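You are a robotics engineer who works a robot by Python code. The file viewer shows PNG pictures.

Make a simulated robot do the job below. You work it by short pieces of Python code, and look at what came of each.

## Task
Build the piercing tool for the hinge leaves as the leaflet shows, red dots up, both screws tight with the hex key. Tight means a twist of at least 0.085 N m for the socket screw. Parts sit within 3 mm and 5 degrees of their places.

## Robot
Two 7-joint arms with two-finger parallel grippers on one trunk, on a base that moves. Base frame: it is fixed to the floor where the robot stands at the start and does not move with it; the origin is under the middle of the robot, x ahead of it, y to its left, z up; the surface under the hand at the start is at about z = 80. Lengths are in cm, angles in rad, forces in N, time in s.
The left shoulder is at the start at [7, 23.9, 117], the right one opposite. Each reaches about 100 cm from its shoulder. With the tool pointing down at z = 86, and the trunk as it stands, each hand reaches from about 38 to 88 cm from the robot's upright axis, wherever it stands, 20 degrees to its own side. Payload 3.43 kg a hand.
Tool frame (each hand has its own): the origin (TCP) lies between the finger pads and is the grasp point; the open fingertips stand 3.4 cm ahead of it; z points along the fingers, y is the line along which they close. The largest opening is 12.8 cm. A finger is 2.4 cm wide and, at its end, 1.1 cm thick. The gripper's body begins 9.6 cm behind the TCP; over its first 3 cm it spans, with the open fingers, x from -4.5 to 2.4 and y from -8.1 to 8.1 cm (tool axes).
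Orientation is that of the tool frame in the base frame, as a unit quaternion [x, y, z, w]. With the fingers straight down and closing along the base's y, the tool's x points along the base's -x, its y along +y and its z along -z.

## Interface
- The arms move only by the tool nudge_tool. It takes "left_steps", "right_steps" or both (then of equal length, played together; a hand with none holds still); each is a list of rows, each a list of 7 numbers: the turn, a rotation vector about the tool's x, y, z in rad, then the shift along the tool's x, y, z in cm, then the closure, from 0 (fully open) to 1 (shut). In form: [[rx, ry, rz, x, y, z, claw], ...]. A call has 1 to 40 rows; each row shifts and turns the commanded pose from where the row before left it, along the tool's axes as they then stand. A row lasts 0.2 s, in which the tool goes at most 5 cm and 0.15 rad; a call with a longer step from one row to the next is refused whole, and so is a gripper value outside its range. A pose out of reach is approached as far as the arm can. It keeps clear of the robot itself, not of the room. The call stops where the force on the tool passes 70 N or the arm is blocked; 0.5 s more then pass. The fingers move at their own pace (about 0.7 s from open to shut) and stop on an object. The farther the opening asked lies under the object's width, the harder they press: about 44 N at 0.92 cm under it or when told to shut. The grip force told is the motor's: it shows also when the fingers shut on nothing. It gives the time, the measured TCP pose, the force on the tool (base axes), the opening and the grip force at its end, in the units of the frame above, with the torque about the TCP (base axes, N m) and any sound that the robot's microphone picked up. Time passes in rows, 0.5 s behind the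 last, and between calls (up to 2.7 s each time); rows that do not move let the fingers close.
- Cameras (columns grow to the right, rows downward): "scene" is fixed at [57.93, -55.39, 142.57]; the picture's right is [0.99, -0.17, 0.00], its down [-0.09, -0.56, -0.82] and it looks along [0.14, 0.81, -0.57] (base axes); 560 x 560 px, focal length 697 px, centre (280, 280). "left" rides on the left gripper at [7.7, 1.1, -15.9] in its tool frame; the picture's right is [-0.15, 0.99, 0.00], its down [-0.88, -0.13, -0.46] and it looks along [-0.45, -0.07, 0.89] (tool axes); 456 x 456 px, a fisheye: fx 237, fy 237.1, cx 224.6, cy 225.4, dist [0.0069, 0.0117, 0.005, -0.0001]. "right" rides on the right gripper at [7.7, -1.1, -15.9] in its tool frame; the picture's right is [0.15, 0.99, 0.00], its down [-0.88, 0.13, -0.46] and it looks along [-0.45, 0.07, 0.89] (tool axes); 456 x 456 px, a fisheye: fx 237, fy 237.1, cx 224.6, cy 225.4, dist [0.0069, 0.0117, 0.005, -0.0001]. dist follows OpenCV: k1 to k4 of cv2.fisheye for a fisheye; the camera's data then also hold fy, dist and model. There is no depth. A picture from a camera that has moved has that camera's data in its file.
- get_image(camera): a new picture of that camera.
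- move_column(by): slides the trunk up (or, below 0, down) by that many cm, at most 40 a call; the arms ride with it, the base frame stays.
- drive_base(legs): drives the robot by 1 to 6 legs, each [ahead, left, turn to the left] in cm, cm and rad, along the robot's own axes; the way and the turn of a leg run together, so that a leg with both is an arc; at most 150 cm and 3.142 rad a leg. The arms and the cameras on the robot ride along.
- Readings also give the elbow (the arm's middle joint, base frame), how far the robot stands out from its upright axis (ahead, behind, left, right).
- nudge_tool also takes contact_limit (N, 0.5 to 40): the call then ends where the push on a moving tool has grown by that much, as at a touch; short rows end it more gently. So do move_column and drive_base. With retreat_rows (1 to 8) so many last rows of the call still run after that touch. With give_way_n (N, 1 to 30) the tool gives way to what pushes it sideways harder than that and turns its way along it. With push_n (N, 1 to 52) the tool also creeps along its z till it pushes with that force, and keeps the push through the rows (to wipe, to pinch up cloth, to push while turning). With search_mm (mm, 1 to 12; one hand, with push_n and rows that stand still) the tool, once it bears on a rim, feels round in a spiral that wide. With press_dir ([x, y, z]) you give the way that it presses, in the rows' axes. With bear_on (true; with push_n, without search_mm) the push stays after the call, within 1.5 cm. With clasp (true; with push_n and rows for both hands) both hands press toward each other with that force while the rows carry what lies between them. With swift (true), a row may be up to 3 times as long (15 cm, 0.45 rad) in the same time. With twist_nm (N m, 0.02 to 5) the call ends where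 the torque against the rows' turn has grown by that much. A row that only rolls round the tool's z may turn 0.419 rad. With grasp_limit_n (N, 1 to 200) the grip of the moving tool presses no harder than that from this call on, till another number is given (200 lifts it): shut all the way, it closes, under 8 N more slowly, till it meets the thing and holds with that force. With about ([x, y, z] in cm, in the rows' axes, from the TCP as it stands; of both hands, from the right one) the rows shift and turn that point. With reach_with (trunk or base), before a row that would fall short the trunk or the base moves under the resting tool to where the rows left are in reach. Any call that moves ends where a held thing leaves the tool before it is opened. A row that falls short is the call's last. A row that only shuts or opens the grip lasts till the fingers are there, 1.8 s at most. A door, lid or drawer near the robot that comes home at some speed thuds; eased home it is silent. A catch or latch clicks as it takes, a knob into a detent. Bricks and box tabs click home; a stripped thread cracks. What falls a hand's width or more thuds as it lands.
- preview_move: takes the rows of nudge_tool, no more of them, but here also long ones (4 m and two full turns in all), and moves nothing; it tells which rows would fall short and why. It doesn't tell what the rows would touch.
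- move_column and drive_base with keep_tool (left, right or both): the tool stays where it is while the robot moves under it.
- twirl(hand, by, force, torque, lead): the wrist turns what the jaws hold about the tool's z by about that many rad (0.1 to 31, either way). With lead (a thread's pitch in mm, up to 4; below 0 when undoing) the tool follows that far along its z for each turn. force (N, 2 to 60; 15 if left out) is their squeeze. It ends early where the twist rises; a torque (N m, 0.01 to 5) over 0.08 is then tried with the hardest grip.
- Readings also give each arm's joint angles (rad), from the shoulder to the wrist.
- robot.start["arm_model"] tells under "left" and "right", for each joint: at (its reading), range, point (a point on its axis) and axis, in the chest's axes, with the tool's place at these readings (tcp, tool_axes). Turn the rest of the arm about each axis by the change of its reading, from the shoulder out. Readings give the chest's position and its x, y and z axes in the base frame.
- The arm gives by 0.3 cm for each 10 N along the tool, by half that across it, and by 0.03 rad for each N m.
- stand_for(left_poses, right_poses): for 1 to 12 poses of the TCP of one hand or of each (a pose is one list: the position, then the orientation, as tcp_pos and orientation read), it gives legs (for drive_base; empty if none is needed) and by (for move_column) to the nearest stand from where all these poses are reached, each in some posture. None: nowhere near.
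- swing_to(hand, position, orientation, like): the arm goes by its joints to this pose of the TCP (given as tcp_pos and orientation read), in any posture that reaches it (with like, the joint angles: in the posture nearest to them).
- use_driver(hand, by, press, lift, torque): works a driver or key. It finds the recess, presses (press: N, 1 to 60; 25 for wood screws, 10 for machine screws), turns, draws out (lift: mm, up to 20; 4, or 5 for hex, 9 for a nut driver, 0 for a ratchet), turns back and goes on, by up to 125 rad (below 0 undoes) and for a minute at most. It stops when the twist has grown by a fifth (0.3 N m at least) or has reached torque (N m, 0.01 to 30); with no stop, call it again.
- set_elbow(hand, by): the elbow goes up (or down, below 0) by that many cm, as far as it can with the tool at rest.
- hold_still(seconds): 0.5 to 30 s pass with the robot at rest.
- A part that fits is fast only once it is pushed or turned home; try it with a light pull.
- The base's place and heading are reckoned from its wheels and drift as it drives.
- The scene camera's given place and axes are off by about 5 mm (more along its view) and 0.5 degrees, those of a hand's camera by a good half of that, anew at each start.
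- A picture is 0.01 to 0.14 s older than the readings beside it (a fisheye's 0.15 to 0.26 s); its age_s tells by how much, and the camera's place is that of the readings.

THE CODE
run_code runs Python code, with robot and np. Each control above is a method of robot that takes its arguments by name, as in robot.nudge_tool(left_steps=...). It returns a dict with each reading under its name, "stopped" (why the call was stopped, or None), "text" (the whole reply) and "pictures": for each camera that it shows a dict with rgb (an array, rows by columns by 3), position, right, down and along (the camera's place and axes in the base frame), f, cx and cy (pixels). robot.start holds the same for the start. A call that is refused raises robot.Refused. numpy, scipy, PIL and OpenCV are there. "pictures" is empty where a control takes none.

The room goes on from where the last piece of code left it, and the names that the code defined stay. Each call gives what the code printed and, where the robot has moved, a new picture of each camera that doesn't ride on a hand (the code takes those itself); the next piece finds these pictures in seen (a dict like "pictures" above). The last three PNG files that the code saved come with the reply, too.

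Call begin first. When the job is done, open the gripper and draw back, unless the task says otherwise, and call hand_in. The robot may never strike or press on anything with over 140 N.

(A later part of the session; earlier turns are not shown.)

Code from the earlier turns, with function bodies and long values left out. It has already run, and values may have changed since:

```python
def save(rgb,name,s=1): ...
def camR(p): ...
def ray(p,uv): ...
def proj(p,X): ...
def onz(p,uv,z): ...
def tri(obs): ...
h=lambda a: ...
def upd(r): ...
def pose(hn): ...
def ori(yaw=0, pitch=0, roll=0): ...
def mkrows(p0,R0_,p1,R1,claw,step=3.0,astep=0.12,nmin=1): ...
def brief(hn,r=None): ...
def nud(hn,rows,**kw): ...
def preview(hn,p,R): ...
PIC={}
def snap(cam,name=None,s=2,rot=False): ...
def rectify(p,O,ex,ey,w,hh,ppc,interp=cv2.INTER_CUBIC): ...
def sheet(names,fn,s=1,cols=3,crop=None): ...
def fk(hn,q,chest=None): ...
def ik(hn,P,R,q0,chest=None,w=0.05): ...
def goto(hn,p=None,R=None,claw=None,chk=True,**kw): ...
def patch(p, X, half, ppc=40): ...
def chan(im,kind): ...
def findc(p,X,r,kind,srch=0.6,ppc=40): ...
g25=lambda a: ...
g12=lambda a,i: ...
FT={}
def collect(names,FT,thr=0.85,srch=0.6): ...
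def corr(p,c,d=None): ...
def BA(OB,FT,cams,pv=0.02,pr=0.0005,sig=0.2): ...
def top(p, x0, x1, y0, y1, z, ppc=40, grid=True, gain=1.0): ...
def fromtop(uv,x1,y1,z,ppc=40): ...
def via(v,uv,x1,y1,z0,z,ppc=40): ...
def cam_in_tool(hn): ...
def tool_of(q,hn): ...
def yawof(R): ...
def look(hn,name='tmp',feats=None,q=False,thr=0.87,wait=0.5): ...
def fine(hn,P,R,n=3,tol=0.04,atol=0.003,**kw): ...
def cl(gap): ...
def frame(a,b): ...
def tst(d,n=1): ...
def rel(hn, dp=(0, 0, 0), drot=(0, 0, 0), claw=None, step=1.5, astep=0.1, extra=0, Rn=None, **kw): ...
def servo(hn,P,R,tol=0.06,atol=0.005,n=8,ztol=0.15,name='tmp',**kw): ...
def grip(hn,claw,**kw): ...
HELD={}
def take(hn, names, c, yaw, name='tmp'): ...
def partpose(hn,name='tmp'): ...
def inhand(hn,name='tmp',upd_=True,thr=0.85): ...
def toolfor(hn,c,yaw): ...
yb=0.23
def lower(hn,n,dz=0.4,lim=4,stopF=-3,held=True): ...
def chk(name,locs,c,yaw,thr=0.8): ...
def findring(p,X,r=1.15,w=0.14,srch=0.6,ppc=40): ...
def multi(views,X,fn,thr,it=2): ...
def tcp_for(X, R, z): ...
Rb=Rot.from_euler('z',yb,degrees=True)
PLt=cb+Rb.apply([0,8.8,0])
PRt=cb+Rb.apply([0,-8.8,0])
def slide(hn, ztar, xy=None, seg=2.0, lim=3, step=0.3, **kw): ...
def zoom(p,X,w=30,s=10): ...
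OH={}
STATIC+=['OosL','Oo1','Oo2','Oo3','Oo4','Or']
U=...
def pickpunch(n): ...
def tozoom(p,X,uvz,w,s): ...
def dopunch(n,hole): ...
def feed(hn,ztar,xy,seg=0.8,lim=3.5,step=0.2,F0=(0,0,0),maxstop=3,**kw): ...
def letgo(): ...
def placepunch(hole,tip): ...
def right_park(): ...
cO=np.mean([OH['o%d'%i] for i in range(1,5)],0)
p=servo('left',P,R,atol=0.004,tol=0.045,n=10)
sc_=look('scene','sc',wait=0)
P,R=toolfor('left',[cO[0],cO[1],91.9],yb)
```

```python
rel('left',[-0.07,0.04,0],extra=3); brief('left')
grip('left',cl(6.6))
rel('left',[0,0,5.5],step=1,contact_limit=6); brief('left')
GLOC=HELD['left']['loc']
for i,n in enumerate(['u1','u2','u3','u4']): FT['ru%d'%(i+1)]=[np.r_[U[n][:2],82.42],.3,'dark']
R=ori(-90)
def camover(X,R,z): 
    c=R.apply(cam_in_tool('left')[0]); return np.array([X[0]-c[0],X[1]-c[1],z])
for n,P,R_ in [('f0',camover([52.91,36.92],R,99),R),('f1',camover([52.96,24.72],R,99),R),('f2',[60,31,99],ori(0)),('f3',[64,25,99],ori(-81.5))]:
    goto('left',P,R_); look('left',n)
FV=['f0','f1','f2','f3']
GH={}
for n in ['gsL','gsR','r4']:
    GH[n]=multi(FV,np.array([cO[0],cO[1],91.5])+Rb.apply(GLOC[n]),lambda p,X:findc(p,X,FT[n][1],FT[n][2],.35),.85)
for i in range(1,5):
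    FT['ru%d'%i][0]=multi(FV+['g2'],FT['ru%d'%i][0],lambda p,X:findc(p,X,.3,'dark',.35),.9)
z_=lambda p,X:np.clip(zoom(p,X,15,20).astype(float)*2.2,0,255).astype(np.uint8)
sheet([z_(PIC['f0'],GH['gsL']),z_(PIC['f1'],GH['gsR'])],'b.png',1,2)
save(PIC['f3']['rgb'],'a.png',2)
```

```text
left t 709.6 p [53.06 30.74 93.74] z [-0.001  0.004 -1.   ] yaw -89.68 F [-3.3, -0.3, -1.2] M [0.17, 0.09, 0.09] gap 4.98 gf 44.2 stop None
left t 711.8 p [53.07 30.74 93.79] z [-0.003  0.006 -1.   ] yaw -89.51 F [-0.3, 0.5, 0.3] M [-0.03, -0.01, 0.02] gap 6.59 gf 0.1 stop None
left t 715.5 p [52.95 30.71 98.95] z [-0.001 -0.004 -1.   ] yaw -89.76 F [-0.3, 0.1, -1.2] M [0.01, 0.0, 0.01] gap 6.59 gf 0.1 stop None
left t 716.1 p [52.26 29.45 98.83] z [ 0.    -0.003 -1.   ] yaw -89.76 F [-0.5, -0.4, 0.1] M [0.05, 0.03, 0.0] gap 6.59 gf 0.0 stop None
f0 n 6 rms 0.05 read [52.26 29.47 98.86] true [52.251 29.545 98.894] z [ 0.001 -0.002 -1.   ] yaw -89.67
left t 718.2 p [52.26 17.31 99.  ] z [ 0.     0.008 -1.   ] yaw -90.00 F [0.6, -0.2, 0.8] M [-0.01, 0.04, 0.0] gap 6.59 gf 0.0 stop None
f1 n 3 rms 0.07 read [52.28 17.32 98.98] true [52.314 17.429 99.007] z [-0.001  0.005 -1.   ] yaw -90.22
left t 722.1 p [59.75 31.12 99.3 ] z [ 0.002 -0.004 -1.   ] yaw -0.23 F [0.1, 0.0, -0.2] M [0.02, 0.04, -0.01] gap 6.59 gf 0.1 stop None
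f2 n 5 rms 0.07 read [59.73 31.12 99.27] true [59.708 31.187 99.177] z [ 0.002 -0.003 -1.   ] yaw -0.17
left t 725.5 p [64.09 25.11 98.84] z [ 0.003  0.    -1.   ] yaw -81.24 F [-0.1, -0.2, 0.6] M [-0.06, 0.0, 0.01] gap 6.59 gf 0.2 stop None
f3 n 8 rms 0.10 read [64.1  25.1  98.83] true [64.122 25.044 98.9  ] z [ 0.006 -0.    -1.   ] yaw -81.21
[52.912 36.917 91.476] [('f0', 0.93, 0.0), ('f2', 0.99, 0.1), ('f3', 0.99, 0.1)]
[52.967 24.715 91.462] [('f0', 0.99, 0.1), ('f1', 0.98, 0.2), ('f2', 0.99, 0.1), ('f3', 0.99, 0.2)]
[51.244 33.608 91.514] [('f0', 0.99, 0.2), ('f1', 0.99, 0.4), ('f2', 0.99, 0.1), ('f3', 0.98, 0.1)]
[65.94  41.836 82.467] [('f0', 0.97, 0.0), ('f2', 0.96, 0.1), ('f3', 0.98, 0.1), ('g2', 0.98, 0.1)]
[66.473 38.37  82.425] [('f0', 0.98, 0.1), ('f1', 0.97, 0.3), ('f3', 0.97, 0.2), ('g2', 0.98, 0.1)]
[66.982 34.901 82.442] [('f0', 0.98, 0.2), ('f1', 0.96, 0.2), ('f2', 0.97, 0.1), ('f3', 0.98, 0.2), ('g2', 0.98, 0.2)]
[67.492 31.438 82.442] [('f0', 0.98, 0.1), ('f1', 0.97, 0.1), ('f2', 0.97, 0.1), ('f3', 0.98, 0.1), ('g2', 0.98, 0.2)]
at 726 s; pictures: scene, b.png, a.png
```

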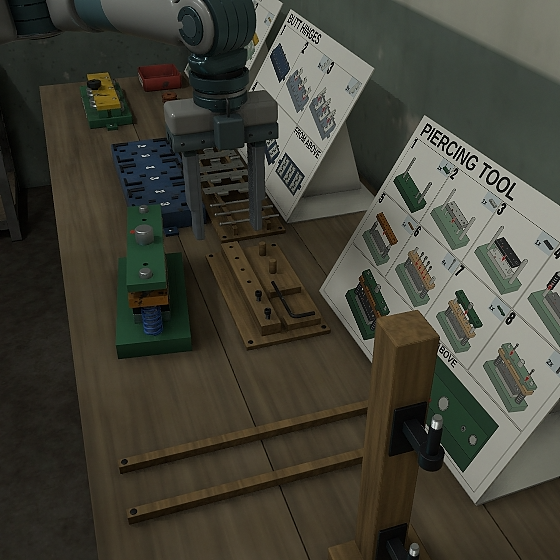

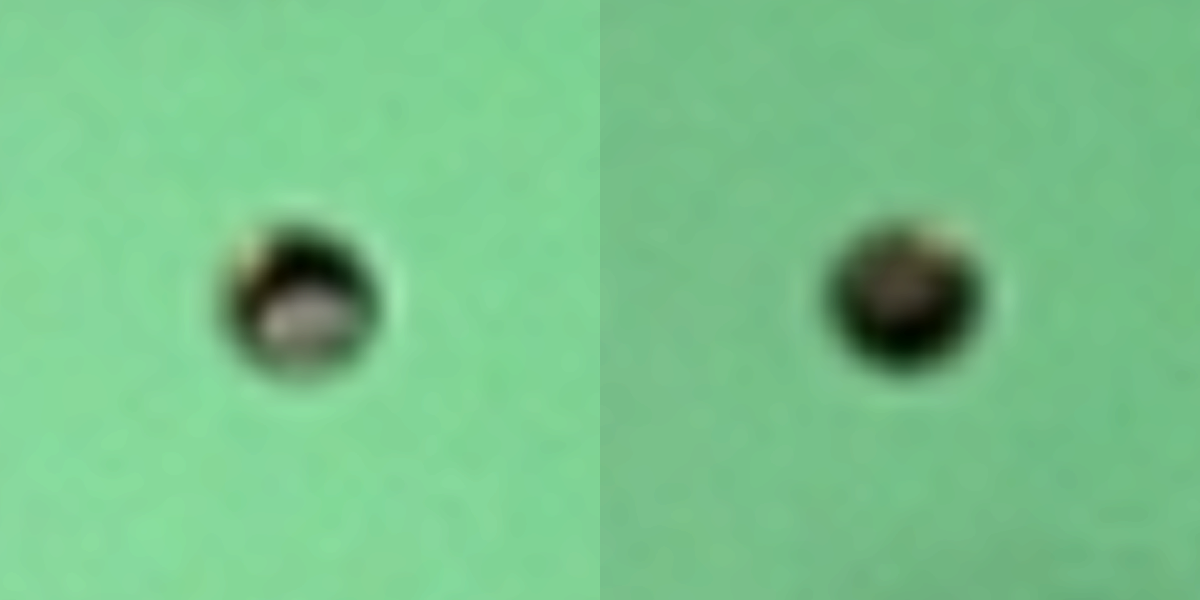

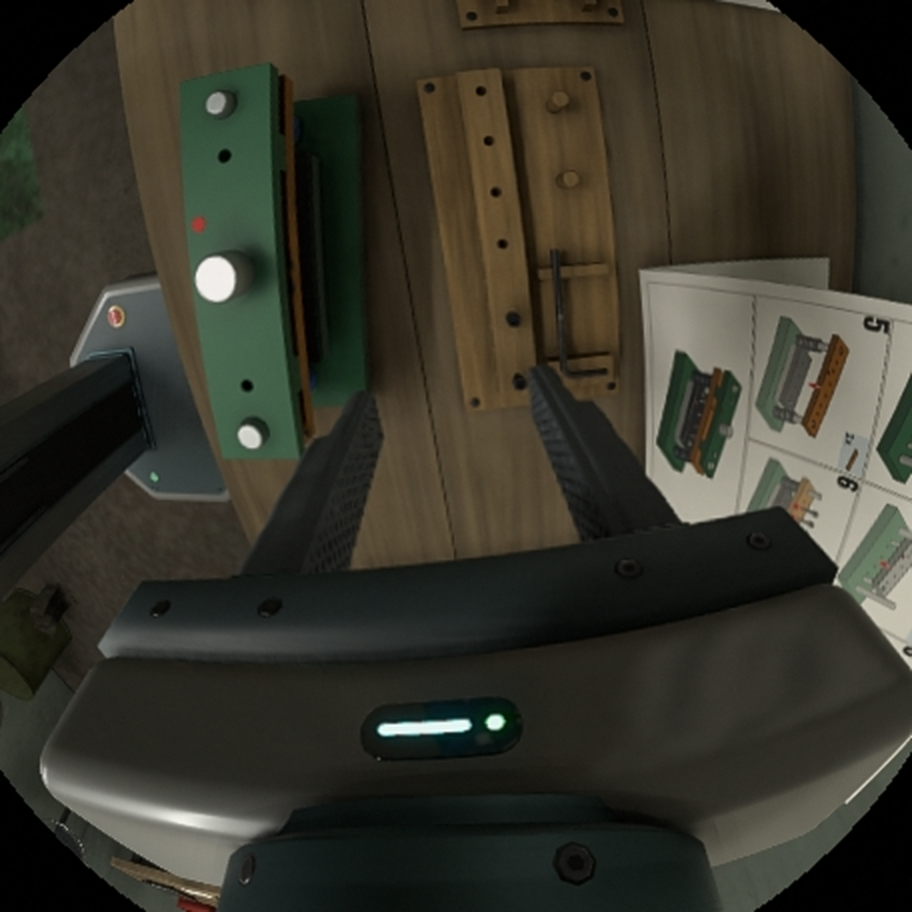

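```python
for n in ['gsL','gsR','r4']: FT['G'+n]=[GH[n].copy(),FT[n][1],FT[n][2]]
STATIC+=['GgsL','GgsR','Gr4','ru1','ru2','ru3','ru4']
R=ori(-81.5)
for n,P,R_ in [('i0',camover([68.2,26.4],R,89),R),('i1',camover([68.9,21.5],R,89),R),('i2',[68.5,26,89],R),('i3',[69,31,89],ori(70)),('i4',[69,23,89],ori(70))]:
    if n=='i3': goto('left',[68.5,28,98],R,q=True); goto('left',[69,31,98],R_,q=True)
    goto('left',P,R_,q=True); look('left',n)
save(np.vstack([np.hstack([top(PIC[v],66,76,19,32,83.6,ppc=60,gain=2.2) for v in vs]) for vs in [['i0','i1'],['i2','i4']]]),'t1.png')
```

```text
i0 n 6 rms 0.09 read [68.44 19.09 89.14] true [68.453 19.002 89.234] z [-0.001  0.    -1.   ] yaw -81.60
i1 n 3 rms 0.06 read [69.16 13.75 88.89] true [69.211 13.782 89.028] z [-0.     0.002 -1.   ] yaw -81.66
i2 n 8 rms 0.09 read [68.74 25.95 89.05] true [68.648 25.95  89.128] z [ 0.     0.002 -1.   ] yaw -81.57
i3 n 7 rms 0.08 read [69.   31.16 89.28] true [69.087 31.174 89.194] z [ 0.002 -0.001 -1.   ] yaw 69.87
i4 n 6 rms 0.11 read [68.92 23.07 88.89] true [68.857 23.034 88.958] z [-0.001 -0.005 -1.   ] yaw 69.87
at 741 s; pictures: scene, t1.png
```

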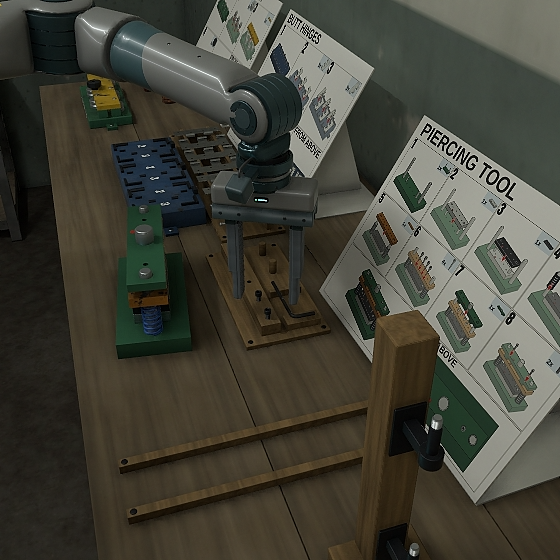

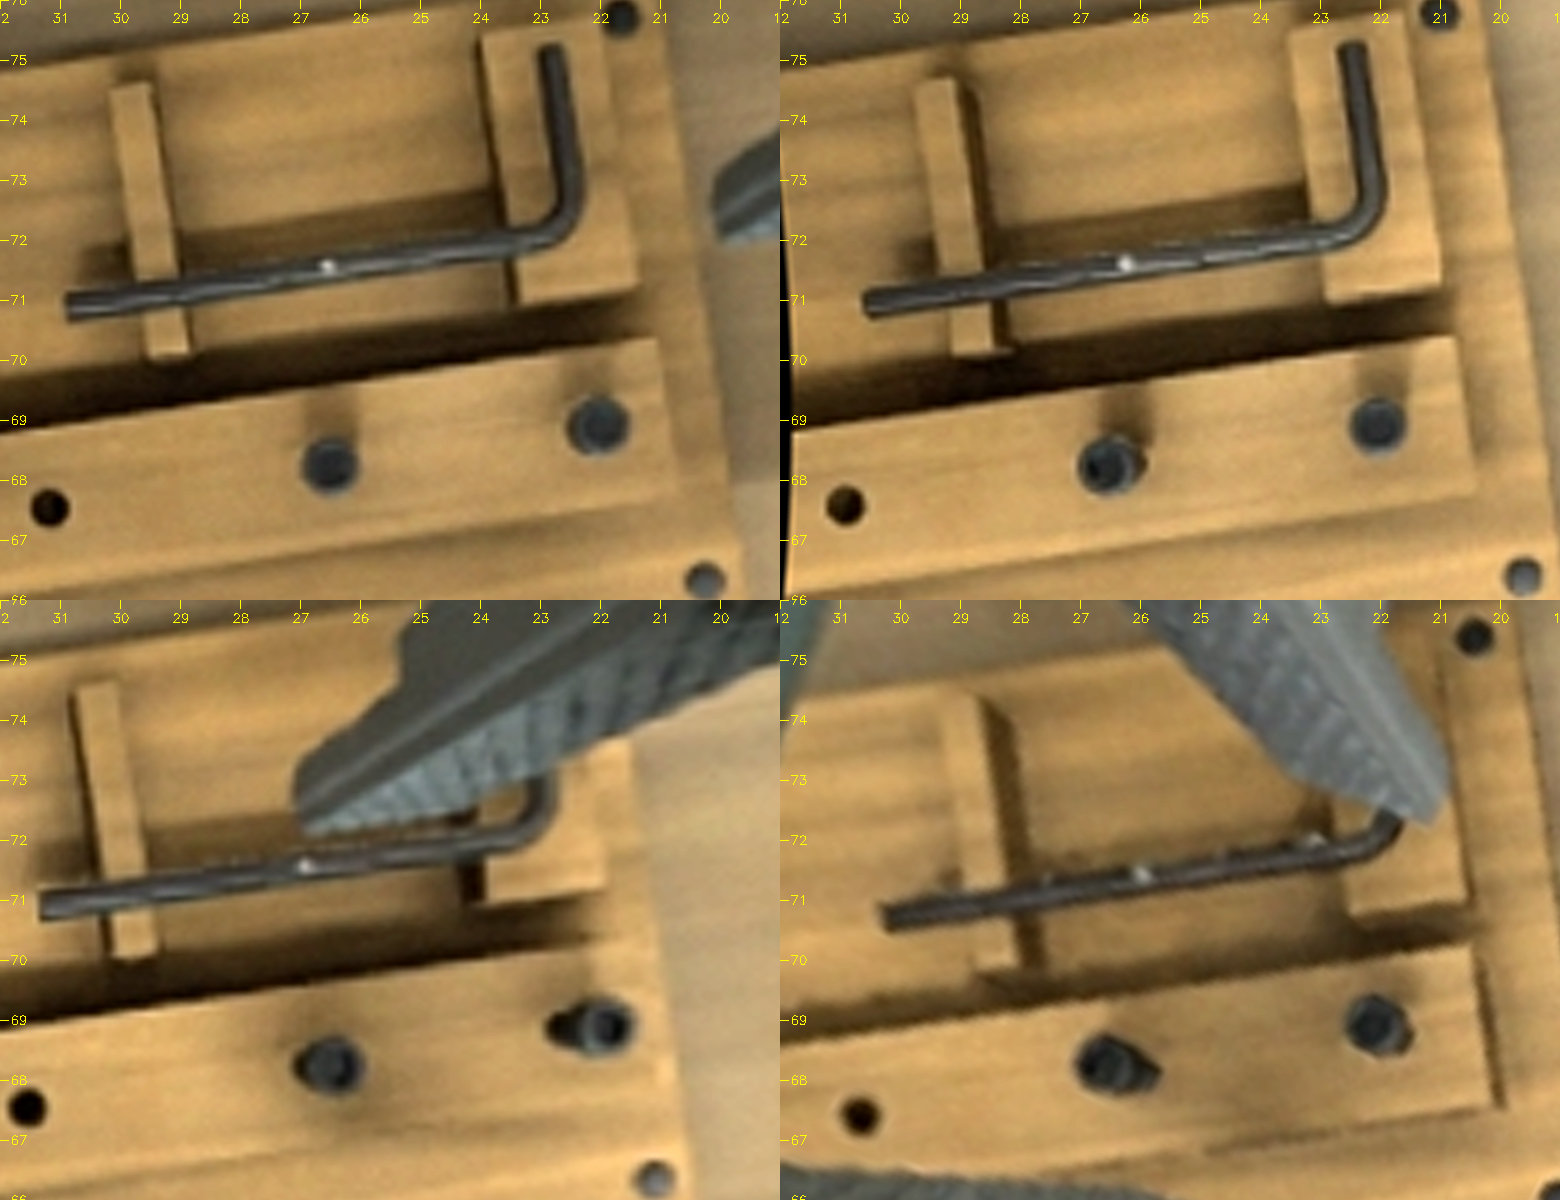

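```python
IV=['i0','i1','i2','i3','i4']
SC=[multi(IV,X,lambda p,X:findc(p,X,.43,'darkr',.3),.9) for X in [[68.23,26.5,83.6],[68.9,22.03,83.6]]]
SC[0][:2]=findc(PIC['i0'],[68.23,26.5,83.6],.43,'darkr',.3)[0][:2]; SC[1][:2]=findc(PIC['i1'],[68.9,22.03,83.6],.43,'darkr',.3)[0][:2]; SC[0][2]=SC[1][2]=83.6; print(SC)
goto('left',[69,25,98],ori(70),q=True)
def pickscrew(X):
    R=ori(-81.5)
    goto('left',tcp_for(X,R,98),R,claw=cl(2.2),q=True)
    goto('left',tcp_for(X,R,89),R,q=True)
    servo('left',tcp_for(X,R,88.3),R,tol=0.08,atol=0.004)
    r=rel('left',[0,0,-1.7],step=0.5,contact_limit=4); assert not r['stopped']
    p=servo('left',tcp_for(X,R,86.55),R,tol=0.04,atol=0.006,ztol=0.07,name='g0')
    grip('left',cl(1.3),grasp_limit_n=15)
    grip('left',1.0,grasp_limit_n=15)
    look('left','g1')
    r=rel('left',[0,0,2.6],step=0.4); brief('left')
    rel('left',[0,0,2],step=1)
    look('left','g2'); 
    sc_=look('scene','sc',wait=0); t,Rt=PIC['g2']['true']; g=PIC['g0']['true']
    br_=lambda a:np.clip(a.astype(float)*1.8,0,255).astype(np.uint8)
    sheet([br_(zoom(PIC['g0'],g[0]+[0,0,-4],32,10)),br_(zoom(PIC['g1'],g[0]+[0,0,-4],32,10)),br_(zoom(PIC['g2'],t+[0,0,-4],32,10)),br_(zoom(sc_,t+[0,0,-4],32,10))],'b.png',1,2)
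pickscrew(SC[0])
```

```text
[68.267 26.497 83.79 ] [('i0', 0.92, 0.1), ('i3', 0.95, 0.1)]
[68.935 22.047 83.615] [('i1', 0.92, 0.1), ('i3', 0.92, 0.1)]
[array([68.261, 26.505, 83.6  ]), array([68.926, 22.038, 83.6  ])]
servo 8 n 6 true [68.276 26.488 88.322] err [ 0.044  0.026 -0.022] aerr [-0.003  0.001  0.003]
servo 4 n 6 true [68.334 26.477 86.514] err [-0.014  0.037  0.036] aerr [-0.002  0.     0.003]
left t 763.8 p [68.23 26.55 86.42] z [-0.003  0.003 -1.   ] yaw -81.81 F [0.9, -0.4, -0.3] M [-0.01, 0.0, 0.01] gap 1.32 gf 0.1 stop None
left t 764.9 p [68.38 26.53 86.46] z [-0.006  0.002 -1.   ] yaw -81.81 F [-1.2, -1.0, 0.6] M [0.02, -0.01, 0.03] gap 0.92 gf 22.5 stop None
g1 n 6 rms 0.10 read [68.38 26.53 86.45] true [68.396 26.477 86.591] z [-0.002  0.003 -1.   ] yaw -81.70
left t 767.2 p [68.45 26.38 88.96] z [-0.006  0.002 -1.   ] yaw -81.81 F [0.0, -0.6, -0.3] M [-0.03, 0.02, 0.0] gap 0.92 gf 23.0 stop None
g2 n 12 rms 0.10 read [68.47 26.47 90.99] true [68.443 26.43  91.137] z [-0.006  0.004 -1.   ] yaw -81.76
at 769 s; pictures: scene, b.png
```

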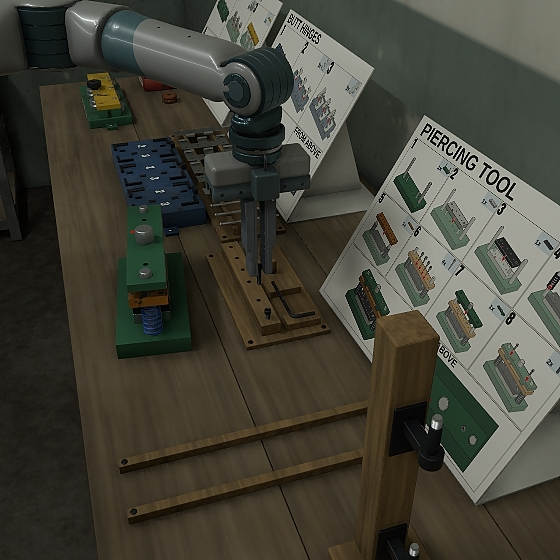

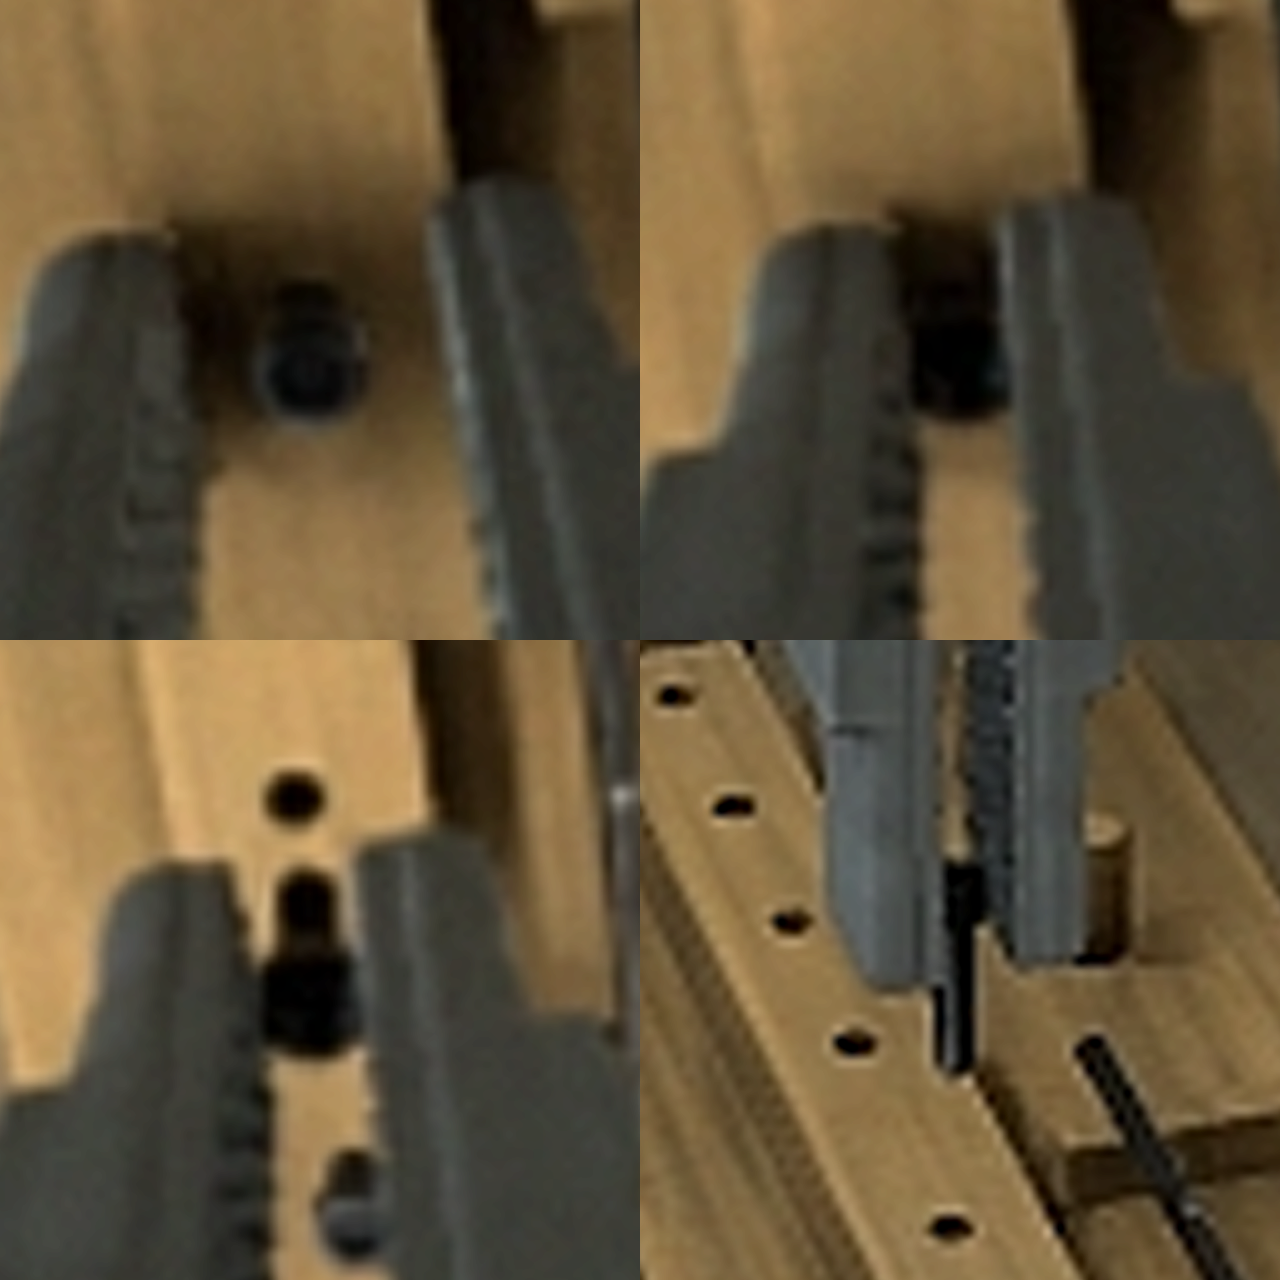

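```python
sc_=PIC['sc']; t,Rt=PIC['g2']['true']; C_=t+[0,0,-4]
for nm,a,b in [('tip',(305,257),(315,423)),('head',(308,373),(322,232))]:
    X,res=tri([(PIC['g2'],tozoom(PIC['g2'],C_,a,32,10)),(sc_,tozoom(sc_,C_,b,32,10))]); print(nm,X,res,Rt.inv().apply(X-t))
t1,R1=PIC['g1']['true']; Y2,s2=findc(PIC['g2'],[SC[0][0],SC[0][1],82.44],.3,'dark',.4); print(Y2,R1.inv().apply(np.r_[Y2[:2],80.6]-t1),R1.inv().apply(SC[0]-t1))
```

```text
tip [68.328 26.415 85.39 ] [array([0.1, 0. ]), array([-0.1,  0. ])] [-0.028 -0.086  5.748]
head [68.417 26.492 88.578] [array([1. , 0.1]), array([-0.6,  0. ])] [ 0.052 -0.004  2.56 ]
[68.208 26.504 82.44 ] [ 0.031 -0.171  5.991] [ 0.036 -0.125  2.991]
at 769 s; pictures: none, as the robot has not moved
```

```python
def overhole(H,tip):
    R=ori(-90); tip=np.array(tip)
    P=H+[0,0,0.25]-R.apply(tip)
    t=pose('left')[0]; rel('left',[0,0,max(0.1,102.5-t[2])],step=2)
    goto('left',[P[0],P[1],102.5],R,q=True,step=2)
    goto('left',P+[0,0,1],R,q=True,step=1.5)
    servo('left',P,R,tol=0.035,atol=0.005,n=12,name='g3',ztol=0.1)
    return P
def shots(H):
    sc_=look('scene','sc',wait=0); br_=lambda a:np.clip(a.astype(float)*1.6,0,255).astype(np.uint8)
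    sheet([br_(zoom(PIC['g3'],H,30,10)),br_(zoom(PIC['tmp'],H,30,10)),br_(zoom(sc_,H,30,10))],'b.png',1,3)
STATIC.remove('GgsL'); STATIC+=['PR'] if 'PR' not in STATIC else []
P=overhole(GH['gsL'],[0.01,-0.09,5.9])
print(feed('left',96.3,P,seg=0.4,lim=3,maxstop=1)); shots(GH['gsL'])
```

```text
servo 7 n 9 true [53.025 36.898 97.63 ] err [-0.023  0.009 -0.004] aerr [-0.    -0.001 -0.004]
at [53.027 36.899 97.629] F [ 0.6  0.7 -0.5] M [-0.02, 0.01, 0.0] gap 0.92
at [52.996 36.845 97.201] F [ 0.2 -0.1  0. ] M [-0.02, 0.01, 0.03] gap 0.92
at [52.949 36.914 96.763] F [-0.3  0.7 -0.1] M [0.01, -0.01, -0.01] gap 0.92
at [53.03  36.825 96.375] F [ 0.4 -0.1  0. ] M [0.0, 0.0, -0.01] gap 0.92
True
at 788 s; pictures: scene, b.png
```

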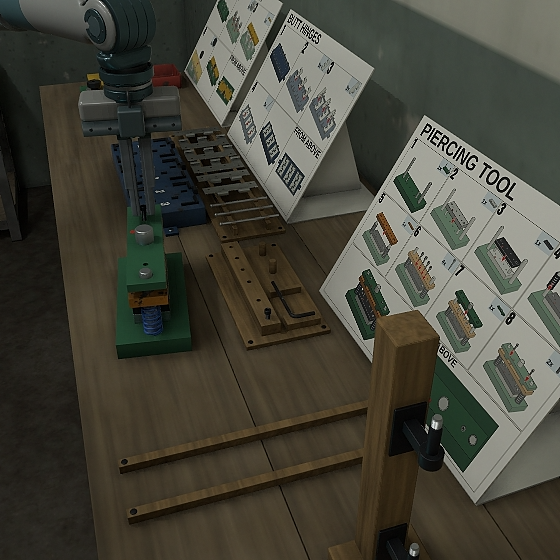

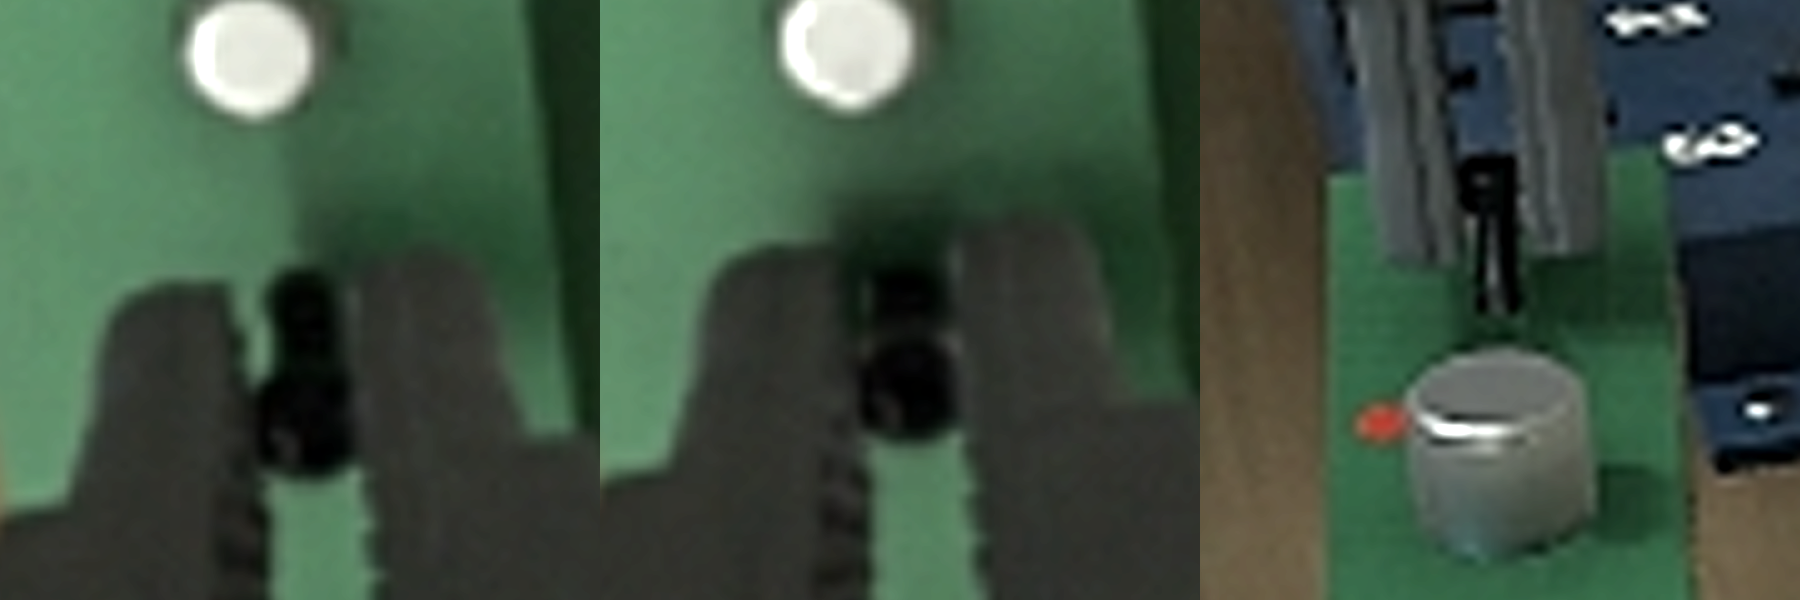

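```python
print(feed('left',95.0,P,seg=0.35,lim=3,maxstop=1)); shots(GH['gsL'])
```

```text
at [53.032 36.829 96.382] F [ 0.1 -0.2  0. ] M [0.05, 0.02, 0.01] gap 0.92
at [53.044 36.85  95.991] F [ 0.1  0.2 -0.1] M [-0.01, -0.03, 0.01] gap 0.92
at [52.965 36.901 95.767] F [ 1.7 -1.2  0.5] M [-0.01, 0.0, 0.02] gap 0.92
at [52.98  36.924 95.417] F [-0.7 -0.8 -0.1] M [0.01, -0.03, 0.02] gap 0.92
at [52.956 36.845 95.136] F [0.  2.  2.8] M [0.03, 0.02, 0.02] gap 0.92
 stop
at [52.97  36.875 95.153] F [ 0.1 -0.8 -0.5] M [-0.01, 0.0, 0.01] gap 0.92
False
at 797 s; pictures: scene, b.png
```

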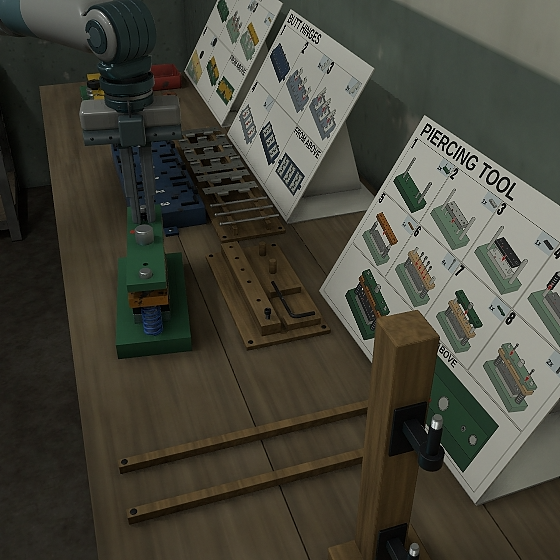

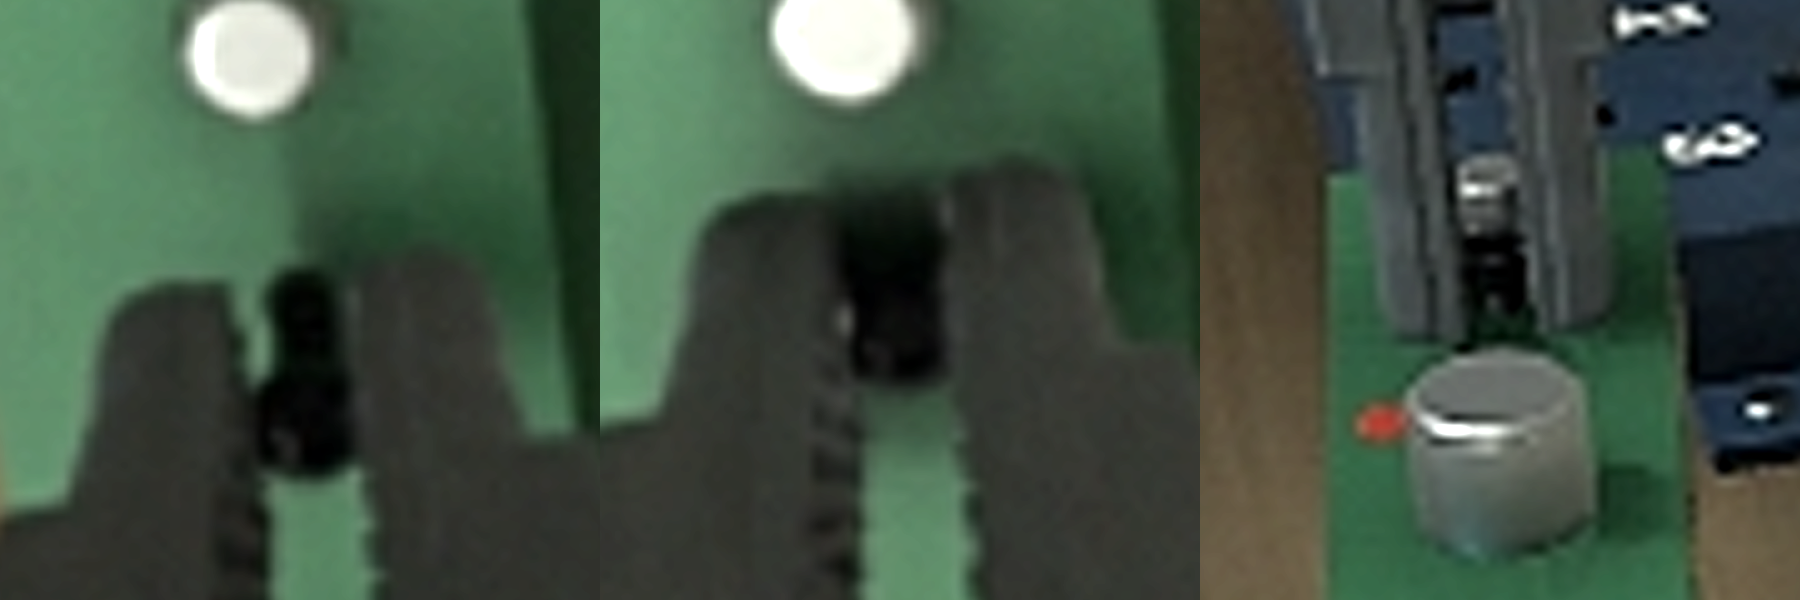

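```python
grip('left',cl(2.2))
rel('left',[0,0,4.5],step=1,contact_limit=5); look('left','e0')
pickscrew(SC[1])
t1,R1=PIC['g1']['true']; Y2,s2=findc(PIC['g2'],[SC[1][0],SC[1][1],82.44],.3,'dark',.4); print(Y2,s2,R1.inv().apply(np.r_[Y2[:2],80.6]-t1),R1.inv().apply(SC[1]-t1))
```

```text
left t 798.3 p [52.88 36.83 95.06] z [-0.001  0.001 -1.   ] yaw -89.76 F [-0.2, 1.0, 1.7] M [0.02, -0.06, 0.0] gap 2.2 gf 0.0 stop None
e0 n 9 rms 0.10 read [52.97 36.86 99.26] true [53.041 36.816 99.405] z [-0.001  0.001 -1.   ] yaw -89.74
servo 1 n 6 true [68.979 22.071 88.336] err [ 0.006 -0.024 -0.036] aerr [0.002 0.    0.001]
servo 5 n 5 true [68.968 22.074 86.489] err [ 0.017 -0.027  0.061] aerr [ 0.001 -0.     0.002]
left t 814.4 p [68.94 22.15 86.39] z [-0.002  0.001 -1.   ] yaw -81.65 F [-1.2, 0.8, 0.1] M [-0.04, -0.03, -0.03] gap 1.33 gf 0.0 stop None
left t 815.6 p [68.93 22.08 86.4 ] z [-0.003  0.003 -1.   ] yaw -81.49 F [0.0, -0.5, -0.3] M [0.01, 0.01, -0.02] gap 0.91 gf 22.6 stop None
g1 n 5 rms 0.09 read [68.93 22.09 86.4 ] true [68.992 22.038 86.514] z [-0.004  0.002 -1.   ] yaw -81.60
left t 818.1 p [68.87 22.02 89.01] z [-0.003  0.003 -1.   ] yaw -81.49 F [-0.3, -0.5, -0.5] M [0.01, -0.01, 0.0] gap 0.91 gf 22.4 stop None
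g2 n 7 rms 0.06 read [68.82 21.92 91.1 ] true [68.956 22.019 91.109] z [-0.002  0.002 -1.   ] yaw -81.62
[68.878 22.028 82.44 ] 0.9883587956428528 [-0.006 -0.095  5.915] [ 0.003 -0.056  2.914]
at 820 s; pictures: scene, b.png
```

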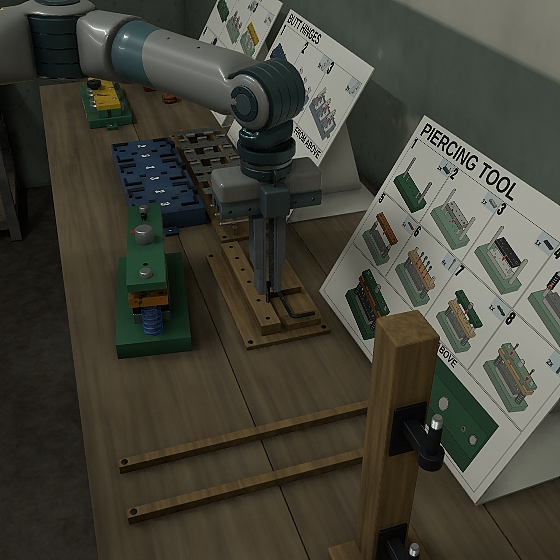

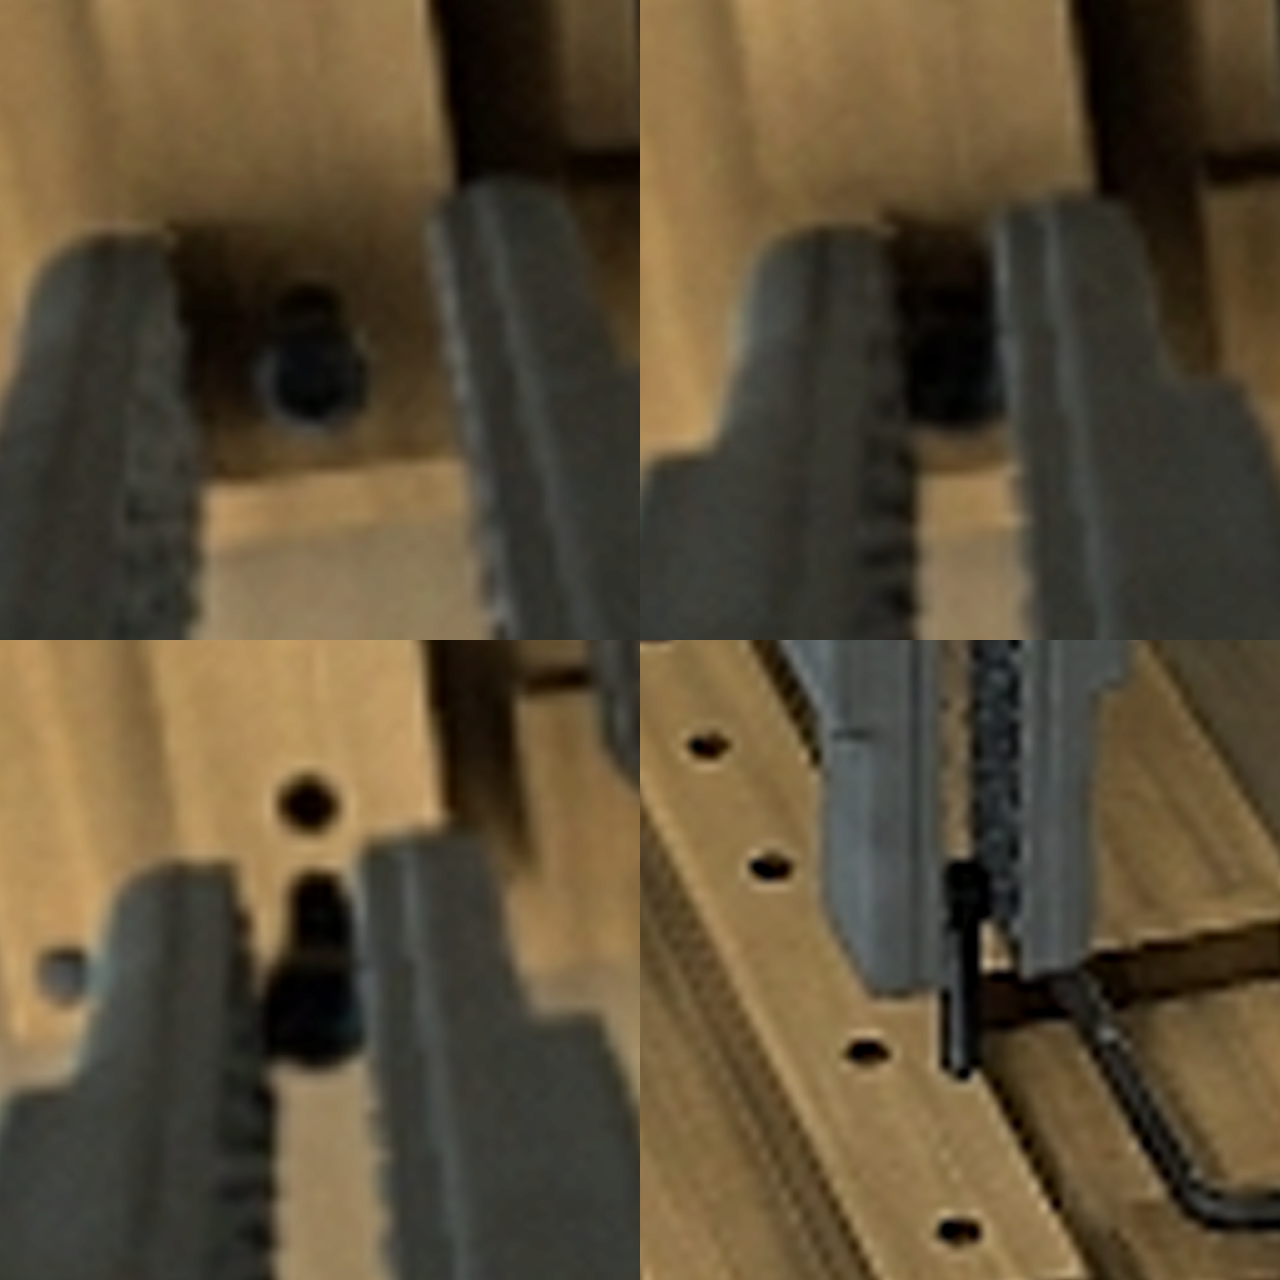

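```python
sc_=PIC['sc']; t,Rt=PIC['g2']['true']; C_=t+[0,0,-4]
X,res=tri([(PIC['g2'],tozoom(PIC['g2'],C_,(319,261),32,10)),(sc_,tozoom(sc_,C_,(319,425),32,10))]); tip=Rt.inv().apply(X-t); print(X,res,tip)
STATIC.remove('GgsR')
P=overhole(GH['gsR'],[tip[0]+.02,tip[1],5.85])
print(feed('left',96.3,P,seg=0.4,lim=3,maxstop=1)); shots(GH['gsR'])
```

```text
[68.943 21.971 85.376] [array([-0.2, -0. ]), array([ 0.2, -0. ])] [-0.061 -0.011  5.732]
servo 2 n 10 true [52.962 24.741 97.487] err [0.016 0.015 0.076] aerr [0.002 0.003 0.   ]
at [52.96  24.731 97.488] F [-0.1 -0.4  0.3] M [-0.03, -0.02, -0.02] gap 0.91
at [52.938 24.625 97.179] F [0.7 0.  0.5] M [-0.01, 0.01, -0.02] gap 0.91
at [52.962 24.763 96.798] F [ 0.2 -0.1  0.3] M [-0.01, 0.01, 0.01] gap 0.91
at [52.875 24.741 96.439] F [ 0.5  0.3 -0.1] M [0.0, 0.0, 0.03] gap 0.91
at [53.003 24.708 96.249] F [ 0.2  0.1 -0.6] M [0.0, 0.02, -0.01] gap 0.91
True
at 836 s; pictures: scene, b.png
```

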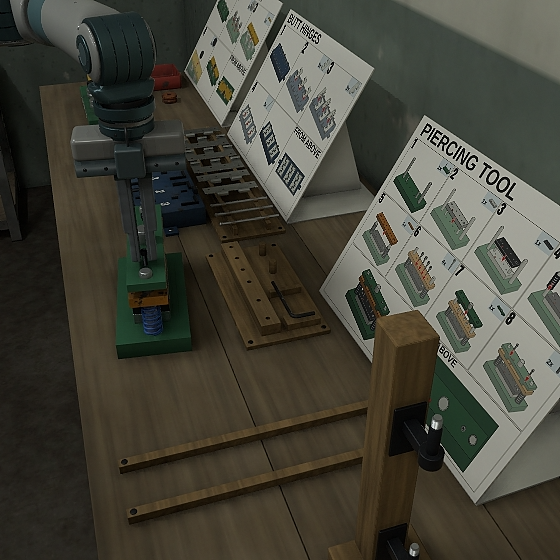

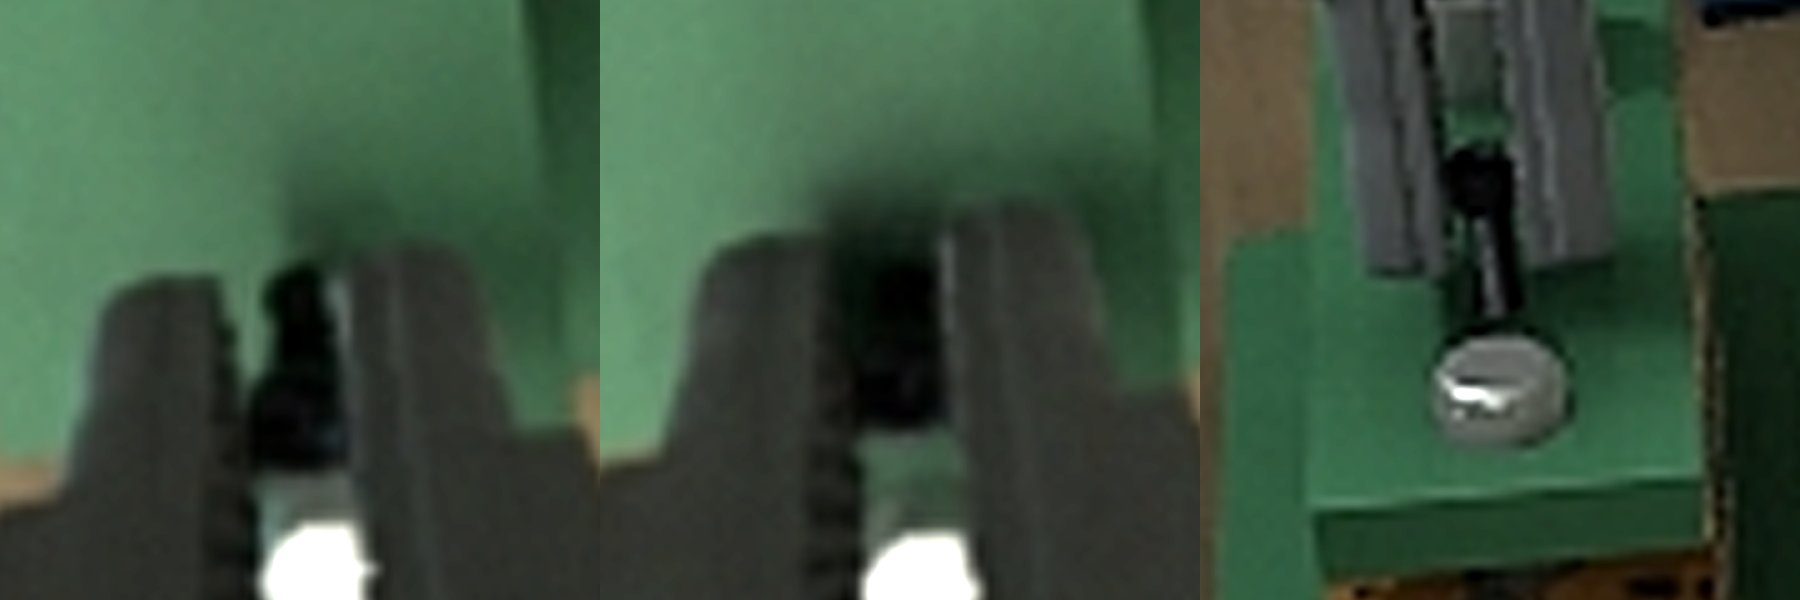

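```python
print(feed('left',95.15,P+[0.02,0,0],seg=0.35,lim=3,maxstop=1))
grip('left',cl(2.2))
rel('left',[0,0,4.5],step=1,contact_limit=5); look('left','j0')
R=ori(-90)
for n,P_,R_ in [('j1',camover(GH['gsR'],R,99),R),('j2',camover(GH['gsL'],R,99),R),('j3',[60,31,99.5],ori(0))]:
    goto('left',P_,R_,claw=cl(6),q=True); look('left',n)
sc_=look('scene','sc',wait=0)
br_=lambda a,g=1.8:np.clip(a.astype(float)*g,0,255).astype(np.uint8)
sheet([br_(zoom(PIC[v],GH[k]+[0,0,.7],20,10)) for k in ['gsL','gsR'] for v in ['j1','j2','j3','sc']],'b.png',1,4)
```

```text
at [52.989 24.709 96.259] F [-0.4  0.4  0. ] M [0.01, -0.03, 0.0] gap 0.91
at [53.002 24.671 96.001] F [ 0.1 -0.2  0.4] M [-0.02, 0.0, 0.0] gap 0.91
at [52.927 24.748 95.598] F [-0.1 -0.1 -0.1] M [0.05, -0.03, 0.02] gap 0.91
at [52.963 24.816 95.333] F [0.  0.2 0.6] M [-0.01, 0.0, -0.02] gap 0.91
 stop
at [52.987 24.765 95.089] F [ 0.5 -0.2  0.8] M [0.02, 0.0, -0.02] gap 0.91
True
left t 844.6 p [52.98 24.81 95.08] z [ 0.001  0.007 -1.   ] yaw -90.00 F [0.0, 0.4, 0.5] M [-0.02, 0.01, 0.03] gap 2.19 gf 0.0 stop None
j0 n 10 rms 0.06 read [52.95 24.67 99.46] true [52.942 24.766 99.54 ] z [ 0.004  0.007 -1.   ] yaw -89.98
j1 n 7 rms 0.08 read [52.33 17.37 99.1 ] true [52.386 17.503 99.213] z [ 0.    -0.003 -1.   ] yaw -90.00
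j2 n 11 rms 0.08 read [52.03 29.55 99.04] true [52.02  29.544 99.065] z [ 0.001 -0.001 -1.   ] yaw -90.01
j3 n 9 rms 0.08 read [60.03 30.96 99.31] true [60.02  31.038 99.417] z [-0.002  0.002 -1.   ] yaw 0.06
at 855 s; pictures: scene, b.png
```

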